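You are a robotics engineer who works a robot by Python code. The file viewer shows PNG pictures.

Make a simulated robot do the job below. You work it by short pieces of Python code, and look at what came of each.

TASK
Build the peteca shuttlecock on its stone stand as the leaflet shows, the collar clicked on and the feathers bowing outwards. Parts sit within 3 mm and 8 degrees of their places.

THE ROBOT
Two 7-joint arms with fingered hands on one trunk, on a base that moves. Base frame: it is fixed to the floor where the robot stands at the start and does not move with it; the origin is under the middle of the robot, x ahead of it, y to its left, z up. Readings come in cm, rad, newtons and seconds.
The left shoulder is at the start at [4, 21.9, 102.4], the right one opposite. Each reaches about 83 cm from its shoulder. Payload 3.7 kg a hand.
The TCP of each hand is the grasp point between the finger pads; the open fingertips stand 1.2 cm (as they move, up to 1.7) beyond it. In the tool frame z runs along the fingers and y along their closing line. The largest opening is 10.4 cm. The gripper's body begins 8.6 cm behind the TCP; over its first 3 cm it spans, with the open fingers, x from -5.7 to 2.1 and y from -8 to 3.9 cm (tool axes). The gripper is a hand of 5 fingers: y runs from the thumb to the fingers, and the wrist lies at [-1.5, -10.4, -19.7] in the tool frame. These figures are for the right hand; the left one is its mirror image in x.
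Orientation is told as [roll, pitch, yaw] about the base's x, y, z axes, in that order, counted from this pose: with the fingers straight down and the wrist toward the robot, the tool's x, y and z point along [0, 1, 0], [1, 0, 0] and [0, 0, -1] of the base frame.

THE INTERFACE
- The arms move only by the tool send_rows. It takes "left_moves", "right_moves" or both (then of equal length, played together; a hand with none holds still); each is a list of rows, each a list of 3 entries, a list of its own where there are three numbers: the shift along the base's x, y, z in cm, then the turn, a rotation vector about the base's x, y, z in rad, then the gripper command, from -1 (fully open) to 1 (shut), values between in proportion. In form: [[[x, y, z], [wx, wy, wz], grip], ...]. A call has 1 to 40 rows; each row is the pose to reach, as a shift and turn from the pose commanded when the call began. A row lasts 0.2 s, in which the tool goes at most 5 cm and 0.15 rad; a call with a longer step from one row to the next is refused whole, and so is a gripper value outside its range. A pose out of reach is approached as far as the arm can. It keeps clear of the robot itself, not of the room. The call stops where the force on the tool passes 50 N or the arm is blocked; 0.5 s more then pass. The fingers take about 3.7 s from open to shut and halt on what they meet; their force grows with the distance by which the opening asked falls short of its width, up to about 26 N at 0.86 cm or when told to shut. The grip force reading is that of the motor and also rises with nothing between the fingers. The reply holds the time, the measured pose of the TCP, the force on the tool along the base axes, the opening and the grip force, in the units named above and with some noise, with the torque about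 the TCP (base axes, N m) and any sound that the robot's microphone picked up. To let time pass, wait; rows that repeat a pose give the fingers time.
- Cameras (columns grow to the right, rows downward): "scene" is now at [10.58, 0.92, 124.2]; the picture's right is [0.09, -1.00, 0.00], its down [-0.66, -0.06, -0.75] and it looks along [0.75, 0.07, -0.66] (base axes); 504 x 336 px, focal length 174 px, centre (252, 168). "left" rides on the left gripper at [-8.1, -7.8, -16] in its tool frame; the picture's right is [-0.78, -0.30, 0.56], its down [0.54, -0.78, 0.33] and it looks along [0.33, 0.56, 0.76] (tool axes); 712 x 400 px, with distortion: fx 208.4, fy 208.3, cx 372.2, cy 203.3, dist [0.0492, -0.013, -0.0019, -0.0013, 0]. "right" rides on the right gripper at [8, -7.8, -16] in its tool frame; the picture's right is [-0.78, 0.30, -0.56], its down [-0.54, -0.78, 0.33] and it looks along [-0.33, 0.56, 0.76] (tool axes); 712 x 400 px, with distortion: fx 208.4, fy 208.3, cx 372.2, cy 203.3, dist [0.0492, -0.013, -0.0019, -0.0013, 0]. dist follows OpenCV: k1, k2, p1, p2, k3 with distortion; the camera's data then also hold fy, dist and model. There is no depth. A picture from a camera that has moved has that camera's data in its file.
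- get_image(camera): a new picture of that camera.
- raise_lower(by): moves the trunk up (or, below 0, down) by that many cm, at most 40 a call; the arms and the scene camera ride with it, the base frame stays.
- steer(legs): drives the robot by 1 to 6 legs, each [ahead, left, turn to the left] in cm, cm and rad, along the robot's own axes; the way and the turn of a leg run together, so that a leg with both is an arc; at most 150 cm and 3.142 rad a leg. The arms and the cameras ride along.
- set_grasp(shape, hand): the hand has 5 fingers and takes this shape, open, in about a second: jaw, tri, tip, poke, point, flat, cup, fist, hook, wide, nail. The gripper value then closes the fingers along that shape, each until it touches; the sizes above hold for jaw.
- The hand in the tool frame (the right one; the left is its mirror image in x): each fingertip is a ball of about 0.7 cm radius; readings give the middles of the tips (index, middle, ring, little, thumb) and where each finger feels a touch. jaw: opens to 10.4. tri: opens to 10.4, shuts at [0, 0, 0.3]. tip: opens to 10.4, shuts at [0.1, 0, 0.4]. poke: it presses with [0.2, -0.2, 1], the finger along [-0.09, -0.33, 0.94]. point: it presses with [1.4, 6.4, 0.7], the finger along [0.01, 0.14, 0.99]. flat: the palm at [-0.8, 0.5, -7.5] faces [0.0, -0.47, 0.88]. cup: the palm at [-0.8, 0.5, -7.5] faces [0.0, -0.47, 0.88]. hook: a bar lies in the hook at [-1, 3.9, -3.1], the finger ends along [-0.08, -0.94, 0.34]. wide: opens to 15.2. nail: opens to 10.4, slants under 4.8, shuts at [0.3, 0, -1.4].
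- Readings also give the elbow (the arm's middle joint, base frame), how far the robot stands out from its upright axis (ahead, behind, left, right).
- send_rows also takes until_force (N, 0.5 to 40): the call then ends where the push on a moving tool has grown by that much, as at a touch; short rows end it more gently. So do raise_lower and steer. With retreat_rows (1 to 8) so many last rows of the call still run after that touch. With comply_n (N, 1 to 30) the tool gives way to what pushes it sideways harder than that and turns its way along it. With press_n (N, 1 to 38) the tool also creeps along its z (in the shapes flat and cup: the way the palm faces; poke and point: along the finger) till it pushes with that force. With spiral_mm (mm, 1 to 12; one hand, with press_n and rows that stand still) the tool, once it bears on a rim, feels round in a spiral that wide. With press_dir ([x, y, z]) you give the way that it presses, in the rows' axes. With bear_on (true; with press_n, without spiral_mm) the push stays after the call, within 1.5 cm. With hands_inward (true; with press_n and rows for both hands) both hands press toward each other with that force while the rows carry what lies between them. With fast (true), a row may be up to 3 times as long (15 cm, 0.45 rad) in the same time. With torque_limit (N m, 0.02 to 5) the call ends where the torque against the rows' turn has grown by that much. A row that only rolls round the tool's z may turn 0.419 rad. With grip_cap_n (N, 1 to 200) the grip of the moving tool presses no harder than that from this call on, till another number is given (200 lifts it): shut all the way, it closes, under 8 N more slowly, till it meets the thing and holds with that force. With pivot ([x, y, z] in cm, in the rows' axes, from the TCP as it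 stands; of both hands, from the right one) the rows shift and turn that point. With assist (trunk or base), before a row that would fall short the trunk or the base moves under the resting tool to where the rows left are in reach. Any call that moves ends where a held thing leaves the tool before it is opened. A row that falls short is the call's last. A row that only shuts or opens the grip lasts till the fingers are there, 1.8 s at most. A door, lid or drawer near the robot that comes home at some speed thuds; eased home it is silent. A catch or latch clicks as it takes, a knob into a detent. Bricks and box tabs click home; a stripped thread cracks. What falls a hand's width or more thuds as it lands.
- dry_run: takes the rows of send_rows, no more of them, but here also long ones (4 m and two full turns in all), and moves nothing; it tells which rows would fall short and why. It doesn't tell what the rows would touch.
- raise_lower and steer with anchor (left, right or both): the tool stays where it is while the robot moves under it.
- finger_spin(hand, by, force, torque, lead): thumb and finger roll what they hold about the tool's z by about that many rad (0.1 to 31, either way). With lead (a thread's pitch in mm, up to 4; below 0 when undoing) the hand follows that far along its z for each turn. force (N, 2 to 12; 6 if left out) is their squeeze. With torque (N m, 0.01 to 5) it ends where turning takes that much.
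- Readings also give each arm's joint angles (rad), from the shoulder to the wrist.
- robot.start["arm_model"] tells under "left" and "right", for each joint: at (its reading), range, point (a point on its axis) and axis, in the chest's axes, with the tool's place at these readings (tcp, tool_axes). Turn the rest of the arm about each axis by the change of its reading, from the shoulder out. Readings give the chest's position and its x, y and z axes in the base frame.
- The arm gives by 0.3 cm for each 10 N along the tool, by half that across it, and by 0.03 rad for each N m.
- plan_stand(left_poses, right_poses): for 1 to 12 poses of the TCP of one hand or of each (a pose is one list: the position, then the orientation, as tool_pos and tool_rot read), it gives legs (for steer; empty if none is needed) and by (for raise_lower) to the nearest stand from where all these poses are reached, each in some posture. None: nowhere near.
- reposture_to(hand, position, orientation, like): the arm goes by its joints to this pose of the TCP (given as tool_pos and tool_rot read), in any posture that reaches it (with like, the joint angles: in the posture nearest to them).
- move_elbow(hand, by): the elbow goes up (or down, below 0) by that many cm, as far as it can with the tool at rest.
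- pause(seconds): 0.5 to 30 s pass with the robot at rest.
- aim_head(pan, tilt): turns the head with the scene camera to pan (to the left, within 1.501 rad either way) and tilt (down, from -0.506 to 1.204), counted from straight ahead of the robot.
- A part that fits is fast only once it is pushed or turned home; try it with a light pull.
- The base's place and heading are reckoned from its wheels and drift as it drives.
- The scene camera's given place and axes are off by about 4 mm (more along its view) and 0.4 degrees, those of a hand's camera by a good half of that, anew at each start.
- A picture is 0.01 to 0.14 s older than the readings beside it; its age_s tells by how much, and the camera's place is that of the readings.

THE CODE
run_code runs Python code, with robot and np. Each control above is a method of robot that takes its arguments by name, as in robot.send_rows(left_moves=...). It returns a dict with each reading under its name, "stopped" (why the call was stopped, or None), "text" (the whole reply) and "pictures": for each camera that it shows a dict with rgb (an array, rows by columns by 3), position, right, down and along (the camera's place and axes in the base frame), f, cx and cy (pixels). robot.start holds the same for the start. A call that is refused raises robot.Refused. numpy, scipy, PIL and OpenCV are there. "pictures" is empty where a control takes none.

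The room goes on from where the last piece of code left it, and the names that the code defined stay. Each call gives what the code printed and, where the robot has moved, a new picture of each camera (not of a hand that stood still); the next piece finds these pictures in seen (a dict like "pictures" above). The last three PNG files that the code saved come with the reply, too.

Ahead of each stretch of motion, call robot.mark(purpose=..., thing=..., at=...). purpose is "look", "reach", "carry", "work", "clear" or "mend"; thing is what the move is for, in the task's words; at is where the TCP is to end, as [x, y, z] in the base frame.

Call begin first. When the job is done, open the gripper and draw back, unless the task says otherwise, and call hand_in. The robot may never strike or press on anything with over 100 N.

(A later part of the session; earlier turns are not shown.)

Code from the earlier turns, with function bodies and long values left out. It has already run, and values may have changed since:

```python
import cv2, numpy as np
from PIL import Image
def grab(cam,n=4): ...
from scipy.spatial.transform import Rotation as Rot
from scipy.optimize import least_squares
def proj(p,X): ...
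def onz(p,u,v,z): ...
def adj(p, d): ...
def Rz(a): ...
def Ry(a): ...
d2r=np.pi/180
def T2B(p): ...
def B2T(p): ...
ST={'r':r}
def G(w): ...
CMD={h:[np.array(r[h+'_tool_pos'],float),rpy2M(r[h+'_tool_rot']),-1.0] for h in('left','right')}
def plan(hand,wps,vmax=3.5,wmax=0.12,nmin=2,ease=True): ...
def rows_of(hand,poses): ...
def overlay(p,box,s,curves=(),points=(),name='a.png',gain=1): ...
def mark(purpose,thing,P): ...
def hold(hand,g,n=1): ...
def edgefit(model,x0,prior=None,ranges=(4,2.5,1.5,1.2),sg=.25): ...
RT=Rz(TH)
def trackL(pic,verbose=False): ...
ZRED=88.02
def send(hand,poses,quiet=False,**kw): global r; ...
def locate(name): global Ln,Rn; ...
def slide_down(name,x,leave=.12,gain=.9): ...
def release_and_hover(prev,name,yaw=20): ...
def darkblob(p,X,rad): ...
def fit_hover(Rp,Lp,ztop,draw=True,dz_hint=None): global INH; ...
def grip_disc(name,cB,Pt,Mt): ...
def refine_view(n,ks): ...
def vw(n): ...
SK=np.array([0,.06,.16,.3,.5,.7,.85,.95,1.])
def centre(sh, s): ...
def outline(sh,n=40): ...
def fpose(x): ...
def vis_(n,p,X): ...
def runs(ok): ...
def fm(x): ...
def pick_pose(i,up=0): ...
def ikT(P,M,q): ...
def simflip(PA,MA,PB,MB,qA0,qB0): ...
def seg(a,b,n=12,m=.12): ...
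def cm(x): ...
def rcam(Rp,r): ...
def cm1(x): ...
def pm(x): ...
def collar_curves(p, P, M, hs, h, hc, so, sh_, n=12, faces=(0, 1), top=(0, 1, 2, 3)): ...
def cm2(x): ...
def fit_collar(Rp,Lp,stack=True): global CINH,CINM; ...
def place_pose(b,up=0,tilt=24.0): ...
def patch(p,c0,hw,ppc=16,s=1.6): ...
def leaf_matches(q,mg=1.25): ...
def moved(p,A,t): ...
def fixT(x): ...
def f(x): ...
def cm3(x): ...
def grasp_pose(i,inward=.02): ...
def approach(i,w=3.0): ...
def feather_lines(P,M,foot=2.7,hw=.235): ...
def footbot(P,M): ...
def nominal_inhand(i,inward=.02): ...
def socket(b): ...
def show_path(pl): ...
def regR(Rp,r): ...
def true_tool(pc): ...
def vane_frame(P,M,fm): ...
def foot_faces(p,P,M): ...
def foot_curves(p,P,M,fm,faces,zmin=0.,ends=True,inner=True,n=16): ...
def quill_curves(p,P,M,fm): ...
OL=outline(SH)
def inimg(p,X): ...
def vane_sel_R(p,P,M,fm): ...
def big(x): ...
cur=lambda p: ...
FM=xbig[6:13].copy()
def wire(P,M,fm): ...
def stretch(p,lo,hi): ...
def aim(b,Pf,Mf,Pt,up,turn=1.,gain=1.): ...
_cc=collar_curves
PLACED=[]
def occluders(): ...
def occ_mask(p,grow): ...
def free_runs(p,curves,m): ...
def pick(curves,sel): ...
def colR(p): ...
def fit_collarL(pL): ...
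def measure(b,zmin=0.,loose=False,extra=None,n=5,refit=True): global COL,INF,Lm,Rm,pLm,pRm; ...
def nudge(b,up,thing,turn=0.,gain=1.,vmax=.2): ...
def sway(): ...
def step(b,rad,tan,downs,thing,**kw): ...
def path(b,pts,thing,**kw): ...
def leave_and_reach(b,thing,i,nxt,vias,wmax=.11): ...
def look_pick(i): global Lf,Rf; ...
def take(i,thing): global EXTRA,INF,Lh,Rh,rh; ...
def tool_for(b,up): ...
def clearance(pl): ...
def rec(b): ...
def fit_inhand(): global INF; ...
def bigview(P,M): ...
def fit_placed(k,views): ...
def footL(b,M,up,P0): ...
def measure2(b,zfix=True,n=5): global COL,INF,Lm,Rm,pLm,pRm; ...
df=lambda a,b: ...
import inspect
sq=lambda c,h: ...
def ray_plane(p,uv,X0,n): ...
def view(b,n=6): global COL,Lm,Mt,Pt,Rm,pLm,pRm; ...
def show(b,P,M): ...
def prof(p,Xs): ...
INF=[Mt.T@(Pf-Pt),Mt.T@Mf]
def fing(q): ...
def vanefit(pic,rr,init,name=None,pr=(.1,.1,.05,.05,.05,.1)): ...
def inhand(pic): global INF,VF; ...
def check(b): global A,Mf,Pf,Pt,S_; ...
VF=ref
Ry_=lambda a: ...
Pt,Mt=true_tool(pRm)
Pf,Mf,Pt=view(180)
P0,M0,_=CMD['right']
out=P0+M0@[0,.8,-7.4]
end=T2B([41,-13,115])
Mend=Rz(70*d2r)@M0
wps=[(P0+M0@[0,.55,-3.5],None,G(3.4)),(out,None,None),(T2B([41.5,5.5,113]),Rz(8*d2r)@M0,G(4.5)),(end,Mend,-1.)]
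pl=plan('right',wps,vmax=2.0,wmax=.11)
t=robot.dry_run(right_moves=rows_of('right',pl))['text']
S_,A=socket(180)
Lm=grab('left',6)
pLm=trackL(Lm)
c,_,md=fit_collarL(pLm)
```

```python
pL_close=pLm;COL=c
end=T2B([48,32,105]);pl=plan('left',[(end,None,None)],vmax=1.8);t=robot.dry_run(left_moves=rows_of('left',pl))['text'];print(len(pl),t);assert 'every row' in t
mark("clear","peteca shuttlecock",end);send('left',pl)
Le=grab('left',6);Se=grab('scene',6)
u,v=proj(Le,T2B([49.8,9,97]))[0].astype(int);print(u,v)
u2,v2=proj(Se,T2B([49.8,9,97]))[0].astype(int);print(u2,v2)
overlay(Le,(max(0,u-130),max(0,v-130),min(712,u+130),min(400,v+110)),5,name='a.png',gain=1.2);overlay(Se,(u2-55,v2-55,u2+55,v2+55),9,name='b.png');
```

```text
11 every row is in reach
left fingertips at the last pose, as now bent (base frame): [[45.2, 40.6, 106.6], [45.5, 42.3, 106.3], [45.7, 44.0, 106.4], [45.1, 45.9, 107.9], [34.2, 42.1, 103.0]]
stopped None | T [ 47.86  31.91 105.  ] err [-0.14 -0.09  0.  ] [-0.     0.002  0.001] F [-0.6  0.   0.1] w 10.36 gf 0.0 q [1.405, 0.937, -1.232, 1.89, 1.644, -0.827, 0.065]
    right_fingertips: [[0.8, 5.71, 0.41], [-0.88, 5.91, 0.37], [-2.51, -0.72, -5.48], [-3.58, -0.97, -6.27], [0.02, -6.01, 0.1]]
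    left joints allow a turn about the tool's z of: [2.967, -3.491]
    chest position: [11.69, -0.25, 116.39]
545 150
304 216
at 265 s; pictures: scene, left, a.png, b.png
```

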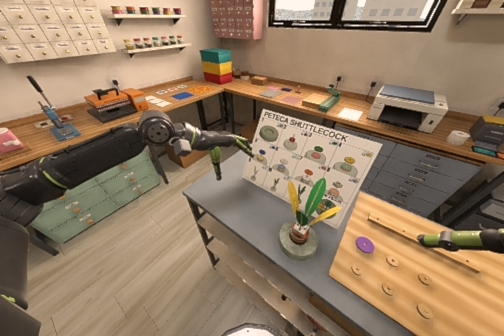

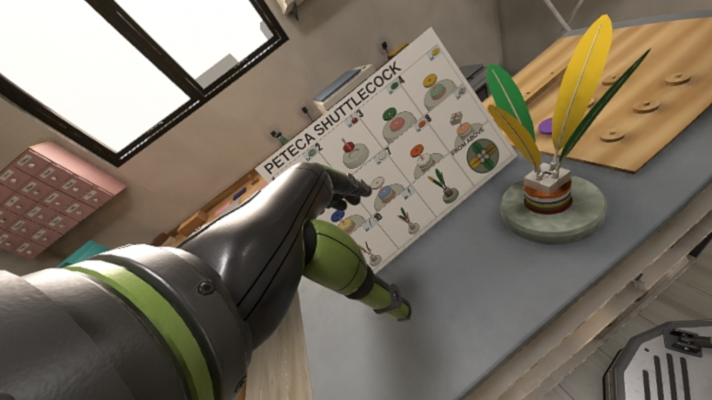

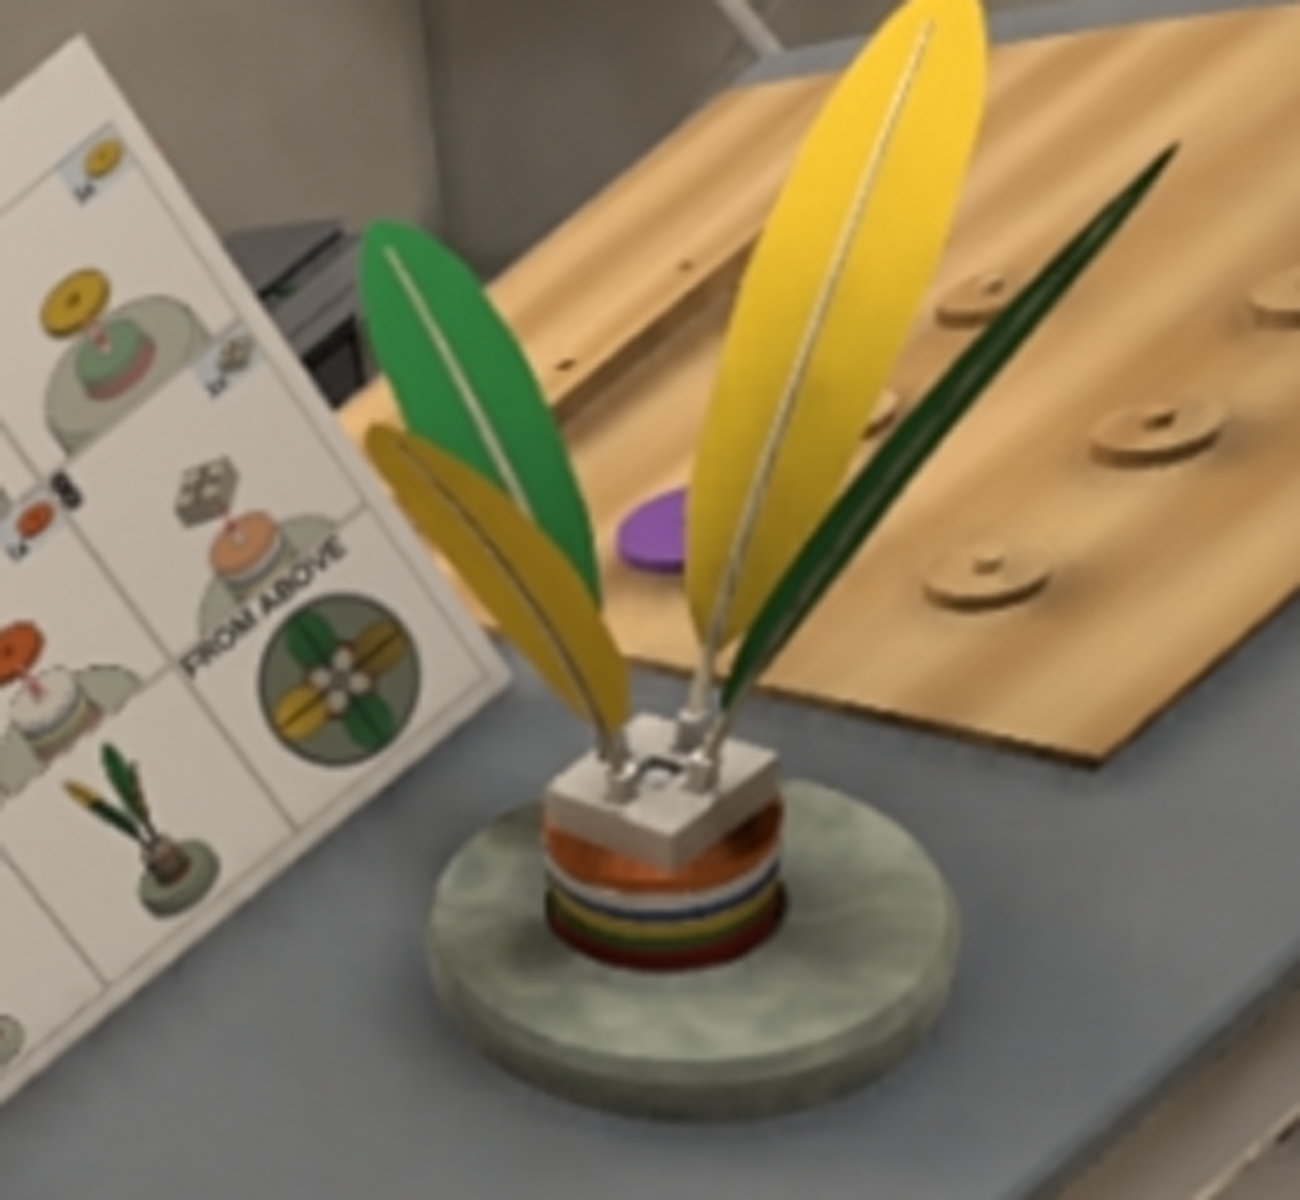

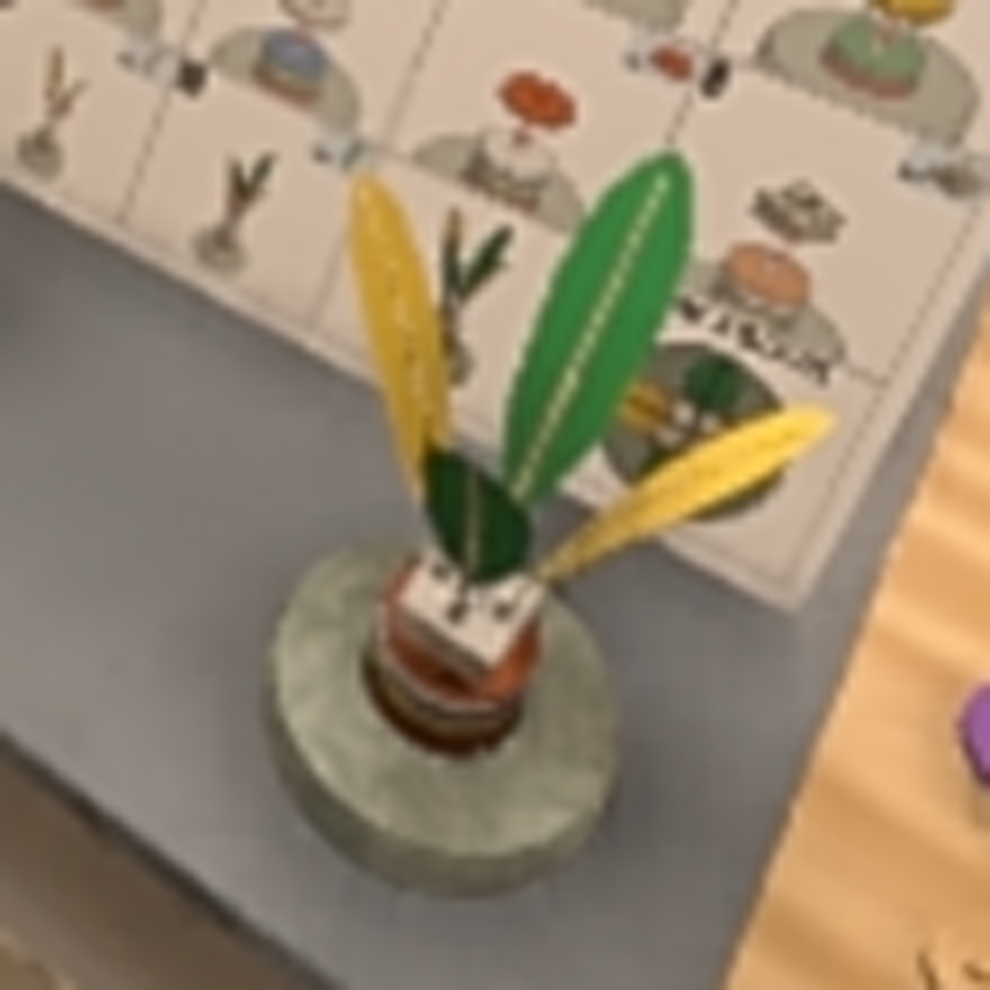

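```python
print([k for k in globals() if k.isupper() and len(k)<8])
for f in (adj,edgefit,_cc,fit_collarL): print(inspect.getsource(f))
views=[]
for pic in(Le,Se):
    mm=lambda x:_cc(adj(pic,np.r_[x,0,0,0]),T2B(COL[:3]),RT@Rz(COL[3]),1.7,1.58,0,1.09,.283)[:9]
    try:
        x,sd,md,n=edgefit(mm,np.zeros(3),prior=np.array([.3,.3,.3]),ranges=(3,2,1.5,1));print(x,md,n);views.append(adj(pic,np.r_[x,0,0,0]))
    except Exception as e: print(e);views.append(pic)
def outl(): return [OL@Mv.T+Pv for Pv,Mv in[vane_frame(P,M,FM) for P,M in PLACED]]
cc=lambda p:[X for q,X in _cc(p,T2B(COL[:3]),RT@Rz(COL[3]),1.7,1.58,0,1.09,.283)]
overlay(views[0],(460,5,680,255),5,outl()+cc(views[0]),name='a.png',gain=1.2);overlay(views[1],(u2-55,v2-55,u2+55,v2+55),9,outl()+cc(views[1]),name='b.png');
```

```text
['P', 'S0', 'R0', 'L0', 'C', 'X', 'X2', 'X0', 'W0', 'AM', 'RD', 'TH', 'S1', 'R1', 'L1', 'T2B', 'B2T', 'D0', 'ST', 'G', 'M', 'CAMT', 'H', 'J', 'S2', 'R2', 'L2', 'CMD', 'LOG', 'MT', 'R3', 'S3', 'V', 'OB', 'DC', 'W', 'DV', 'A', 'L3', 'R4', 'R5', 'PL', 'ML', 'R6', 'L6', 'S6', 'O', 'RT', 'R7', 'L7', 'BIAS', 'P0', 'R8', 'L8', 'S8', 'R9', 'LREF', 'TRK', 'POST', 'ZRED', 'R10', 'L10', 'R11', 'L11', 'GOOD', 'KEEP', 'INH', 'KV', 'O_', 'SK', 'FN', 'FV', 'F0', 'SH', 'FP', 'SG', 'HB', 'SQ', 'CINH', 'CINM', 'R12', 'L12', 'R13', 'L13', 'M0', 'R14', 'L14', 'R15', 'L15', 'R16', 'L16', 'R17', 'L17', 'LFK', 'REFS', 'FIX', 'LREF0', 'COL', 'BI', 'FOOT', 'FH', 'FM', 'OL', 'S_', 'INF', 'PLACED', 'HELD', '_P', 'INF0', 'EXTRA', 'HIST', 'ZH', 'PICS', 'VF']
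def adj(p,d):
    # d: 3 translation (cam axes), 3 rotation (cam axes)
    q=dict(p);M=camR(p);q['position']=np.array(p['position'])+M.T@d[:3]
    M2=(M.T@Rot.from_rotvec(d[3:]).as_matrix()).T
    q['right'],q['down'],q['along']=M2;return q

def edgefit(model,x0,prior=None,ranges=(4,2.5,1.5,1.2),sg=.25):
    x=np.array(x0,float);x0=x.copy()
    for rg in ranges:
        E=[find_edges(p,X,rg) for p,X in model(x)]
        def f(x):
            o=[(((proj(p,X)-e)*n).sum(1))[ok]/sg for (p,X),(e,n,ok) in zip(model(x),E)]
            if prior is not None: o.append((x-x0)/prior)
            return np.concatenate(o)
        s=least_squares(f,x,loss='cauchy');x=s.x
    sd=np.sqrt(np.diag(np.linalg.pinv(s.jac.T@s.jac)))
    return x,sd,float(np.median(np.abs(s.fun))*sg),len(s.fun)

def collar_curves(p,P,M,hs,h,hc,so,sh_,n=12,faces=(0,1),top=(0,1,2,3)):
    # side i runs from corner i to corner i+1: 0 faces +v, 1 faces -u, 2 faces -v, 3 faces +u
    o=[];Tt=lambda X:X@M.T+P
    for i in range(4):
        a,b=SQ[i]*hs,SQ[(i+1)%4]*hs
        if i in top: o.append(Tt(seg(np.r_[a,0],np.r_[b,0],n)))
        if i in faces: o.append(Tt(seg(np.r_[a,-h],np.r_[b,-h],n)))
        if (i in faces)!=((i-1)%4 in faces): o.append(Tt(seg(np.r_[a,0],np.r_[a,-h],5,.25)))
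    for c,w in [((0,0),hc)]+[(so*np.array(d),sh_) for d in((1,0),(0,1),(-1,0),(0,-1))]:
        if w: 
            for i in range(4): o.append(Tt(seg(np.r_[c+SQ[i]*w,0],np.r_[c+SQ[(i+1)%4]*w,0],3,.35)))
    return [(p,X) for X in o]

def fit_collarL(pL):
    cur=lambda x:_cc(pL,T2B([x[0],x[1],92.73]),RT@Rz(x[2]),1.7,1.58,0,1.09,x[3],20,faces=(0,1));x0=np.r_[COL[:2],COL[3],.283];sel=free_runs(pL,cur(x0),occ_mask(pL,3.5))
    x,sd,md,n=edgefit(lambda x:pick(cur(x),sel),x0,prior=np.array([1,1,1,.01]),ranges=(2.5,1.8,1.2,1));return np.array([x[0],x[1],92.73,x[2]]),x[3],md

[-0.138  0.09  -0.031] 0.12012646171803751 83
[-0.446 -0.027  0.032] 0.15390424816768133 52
at 265 s; pictures: a.png, b.png
```

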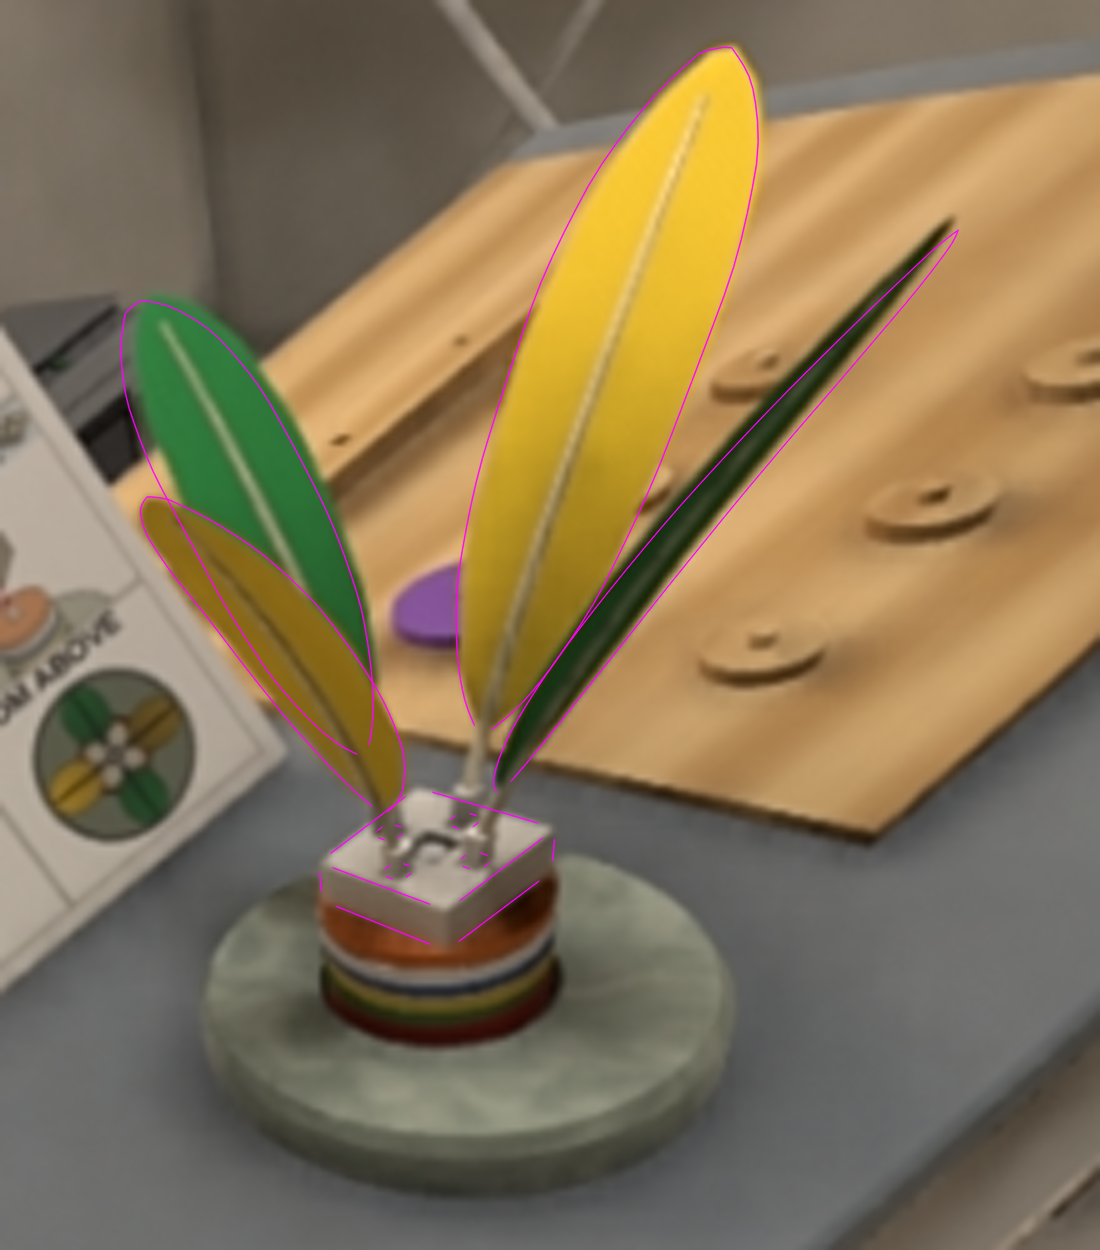

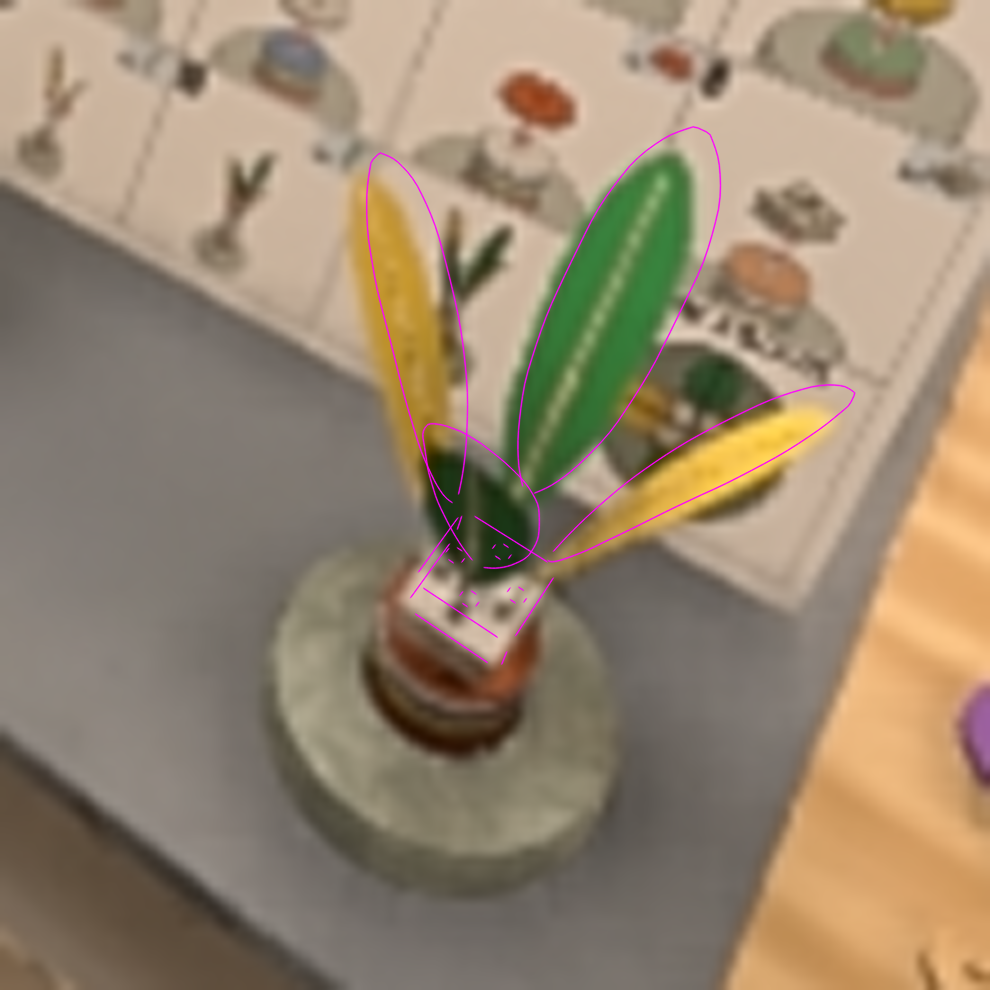

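```python
bs=(-90,90,0,180);print(ST,SK)
def fp_(k,x):
    S_,A=socket(bs[k]);M=A@Rot.from_rotvec(x[:3]).as_matrix();return S_+[0,0,-.83+x[3]]-.84*M[:,2],M
def model(x):
    vs=[views[0],adj(Se,np.r_[x[16:19],0,0,0])];o=[]
    for k in range(4):
        Pv,Mv=vane_frame(*fp_(k,x[4*k:4*k+4]),FM);X=OL@Mv.T+Pv
        o+=[(vs[1],X[4:-4]),(vs[0],X[4:-4] if k!=2 else X[22:62])]
    return o
x0=np.r_[0,.065,0,0, 0,.065,0,0, 0,.045,0,0, 0,.04,0,0, 0,-.4,0]
x,sd,md,n=edgefit(model,x0,prior=np.r_[[.05,.05,.15,.15]*4,.4,.4,.6],ranges=(3,2,1.5,1.2,1));print(md,n,x[16:])
for k in range(4): print(bs[k],'side, outward, twist (deg)',np.round(x[4*k:4*k+3]/d2r,1),'total',round(np.linalg.norm(x[4*k:4*k+3])/d2r,1),'height over home',round(x[4*k+3],2))
Image.fromarray(np.hstack([overlay(views[0],(460,5,680,255),4,[X for q,X in model(x)[1::2]],name=None,gain=1.2),overlay(model(x)[0][0],(u2-35,v2-50,u2+45,v2+50),10,[X for q,X in model(x)[0::2]],name=None)])).save('a.png')
```

```text
{'r': {'stopped': None, 'text': 'clock: 1.7\nleft_tool_pos: [46.58, 42.23, 116.2]\nleft_tool_rot: [-0.002, 0.004, 0.223]\nleft_ft_force: [0.5, 0.0, 0.3]\nleft_torque: [-0.01, -0.03, -0.04]\nleft_width: 10.36\nleft_grasp_force: 0.1\nleft_shape: jaw\nleft_fingertips: [[-0.61, 5.79, 0.28], [1.05, 5.93, 0.44], [2.76, 5.97, -0.08], [4.34, 5.68, -1.93], [-0.02, -5.91, 0.17]]\nleft_joint angles: [2.044, 0.899, -0.998, 1.607, 1.471, -2.009, 0.656]\nleft_elbow: [22.29, 53.17, 112.85]\nright_tool_pos: [47.02, 4.22, 119.02]\nright_tool_rot: [-0.001, 0.006, 0.221]\nright_ft_force: [-0.2, 0.2, 0.7]\nright_torque: [-0.01, 0.02, -0.04]\nright_width: 10.35\nright_grasp_force: 0.0\nright_shape: jaw\nright_fingertips: [[0.64, 5.82, 0.24], [-1.06, 5.91, 0.42], [-2.8, 5.93, 0.02], [-4.33, 5.69, -1.85], [0.06, -5.94, 0.19]]\nright_joint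 angles: [2.323, 0.445, -1.162, 1.672, -1.414, 2.011, -1.859]\nright_elbow: [42.39, -23.89, 123.17]\ntrunk travel left (down, up): [-26.1, 21.0]\nrobot x, y, heading: [10.83, 3.95, 0.215]\nstands out: [51.0, 41.4, 53.5, 41.0]\nchest position: [11.01, 3.87, 102.27]\nchest axes: [[0.9755, 0.2198, -0.0022], [-0.2199, 0.9755, -0.0015], [0.0018, 0.0019, 1.0]]\nhead pan, tilt: [0.094, 0.721]', 'clock': 1.7, 'left_tool_pos': [46.58, 42.23, 116.2], 'left_tool_rot': [-0.002, 0.004, 0.223], 'left_ft_force': [0.5, 0.0, 0.3], 'left_torque': [-0.01, -0.03, -0.04], 'left_width': 10.36, 'left_grasp_force': 0.1, 'left_shape': 'jaw', 'left_fingertips': [[-0.61, 5.79, 0.28], [1.05, 5.93, 0.44], [2.76, 5.97, -0.08], [4.34, 5.68, -1.93], [-0.02, -5.91, 0.17]], 'left_joint angles': [2.044, 0.899, -0.998, 1.607, 1.471, -2.009, 0.656], 'left_elbow': [22.29, 53.17, 112.85], 'right_tool_pos': [47.02, 4.22, 119.02], 'right_tool_rot': [-0.001, 0.006, 0.221], 'right_ft_force': [-0.2, 0.2, 0.7], 'right_torque': [-0.01, 0.02, -0.04], 'right_width': 10.35, 'right_grasp_force': 0.0, 'right_shape': 'jaw', 'right_fingertips': [[0.64, 5.82, 0.24], [-1.06, 5.91, 0.42], [-2.8, 5.93, 0.02], [-4.33, 5.69, -1.85], [0.06, -5.94, 0.19]], 'right_joint angles': [2.323, 0.445, -1.162, 1.672, -1.414, 2.011, -1.859], 'right_elbow': [42.39, -23.89, 123.17], 'trunk travel left (down, up)': [-26.1, 21.0], 'robot x, y, heading': [10.83, 3.95, 0.215], 'stands out': [51.0, 41.4, 53.5, 41.0], 'chest position': [11.01, 3.87, 102.27], 'chest axes': [[0.9755, 0.2198, -0.0022], [-0.2199, 0.9755, -0.0015], [0.0018, 0.0019, 1.0]], 'head pan, tilt': [0.094, 0.721], 'pictures': {}}} [0.   0.06 0.16 0.3  0.5  0.7  0.85 0.95 1.  ]
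0.14637576003913488 510 [-0.097 -0.623 -0.28 ]
-90 side, outward, twist (deg) [ 0.1  2.1 -0.3] total 2.1 height over home -0.02
90 side, outward, twist (deg) [1.2 2.8 2.6] total 4.0 height over home -0.17
0 side, outward, twist (deg) [-0.2  1.7  0.3] total 1.7 height over home -0.07
180 side, outward, twist (deg) [-1.2  2.1  0.6] total 2.5 height over home 0.01
at 265 s; pictures: a.png
```

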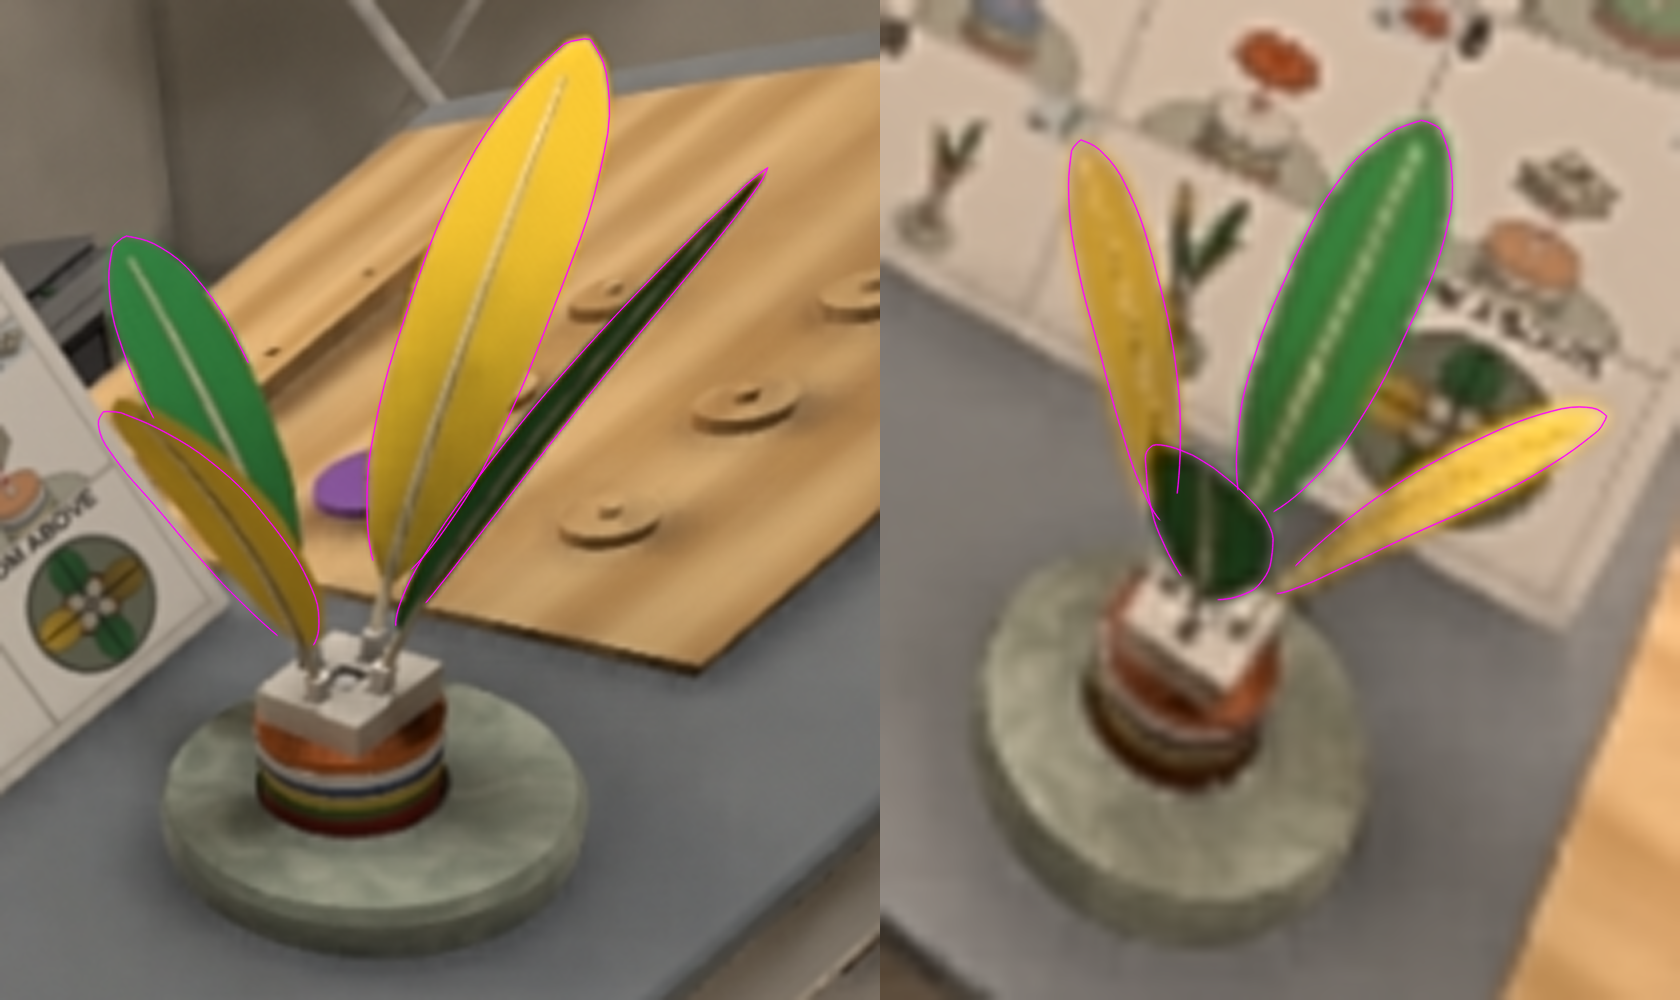

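```python
def arc(c,rad,a0,a1,n=30):
    a=np.linspace(a0,a1,n)*d2r;return np.array([T2B([c[0]+rad*np.cos(t),c[1]+rad*np.sin(t),c[2]]) for t in a])
# recess rim points read off the close picture (5x crop from column 500)
pts=np.array([(368,935),(385,975),(440,1015),(520,1040),(620,1048),(720,1037),(800,1008),(850,968),(864,935)])/5+[500,0]
pts2=np.array([(322,975),(335,1005),(375,1035),(435,1046),(495,1037),(540,1012),(563,978)])/5+[460,5]
def circ(X):
    s=least_squares(lambda x:np.hypot(X[:,0]-x[0],X[:,1]-x[1])-x[2],[49.8,9,2.7]);return s.x
for z in(86.6,87,87.4,87.8): print(z,circ(np.array([B2T(onz(pL_close,*p,z)) for p in pts])),circ(np.array([B2T(onz(views[0],*p,z)) for p in pts2])))
print(ZRED,COL)
pT=pRm
best=None
for z in(87,87.4,87.8):
    c=circ(np.array([B2T(onz(pL_close,*p,z)) for p in pts]))
    m=lambda x:[(pL_close,arc(x[:3],x[3],25,205)),(views[0],arc(x[:3],x[3],35,215))]
    x,sd,md,n=edgefit(m,[c[0],c[1],z,c[2]],ranges=(1.5,1.2,1));print(x,sd,md,n,'offset',COL[:2]-x[:2])
cs=[arc(x[:3],x[3],0,360,60)]
Image.fromarray(np.hstack([overlay(pL_close,(540,100,712,240),5,cs,name=None,gain=1.3),overlay(pT,(270,222,370,310),8,cs,name=None,gain=1.3)[:700]])).save('a.png')
```

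```text
86.6 [50.036  8.393  2.807] [50.111  8.41   2.722]
87 [49.894  8.742  2.754] [49.914  8.683  2.688]
87.4 [49.751  9.091  2.701] [49.718  8.957  2.654]
87.8 [49.609  9.44   2.647] [49.522  9.231  2.621]
88.02 [49.805  8.972 92.73  -0.038]
[49.79   8.931 87.233  2.734] [0.023 0.05  0.061 0.009] 0.12564742272421817 60 offset [0.014 0.041]
[49.792  8.928 87.231  2.735] [0.023 0.051 0.062 0.009] 0.1272753013596727 60 offset [0.013 0.044]
[49.79   8.928 87.229  2.733] [0.023 0.049 0.06  0.009] 0.12911196063177915 60 offset [0.015 0.044]
at 265 s; pictures: a.png
```

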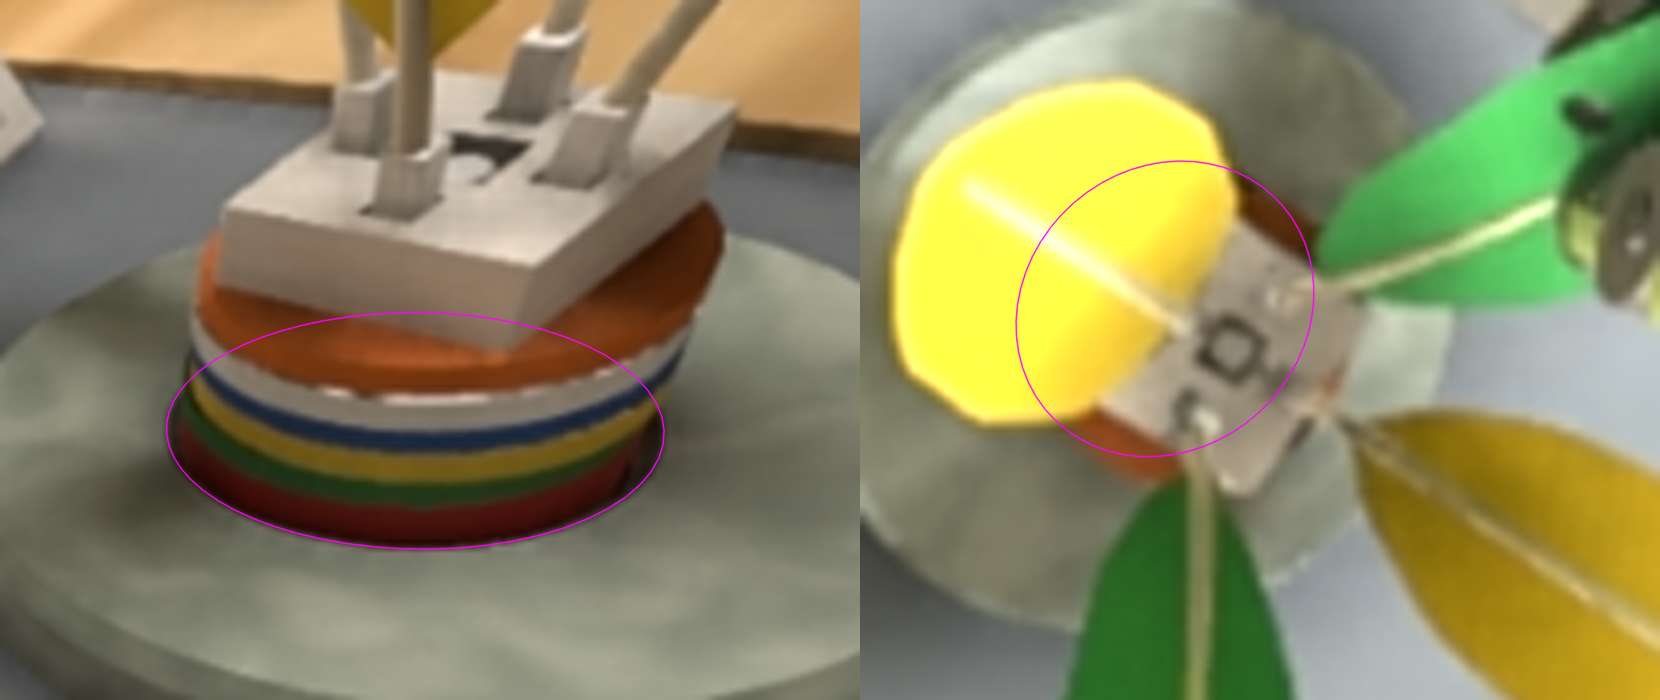

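Request:
hand_in()

```text
Handed in.
```

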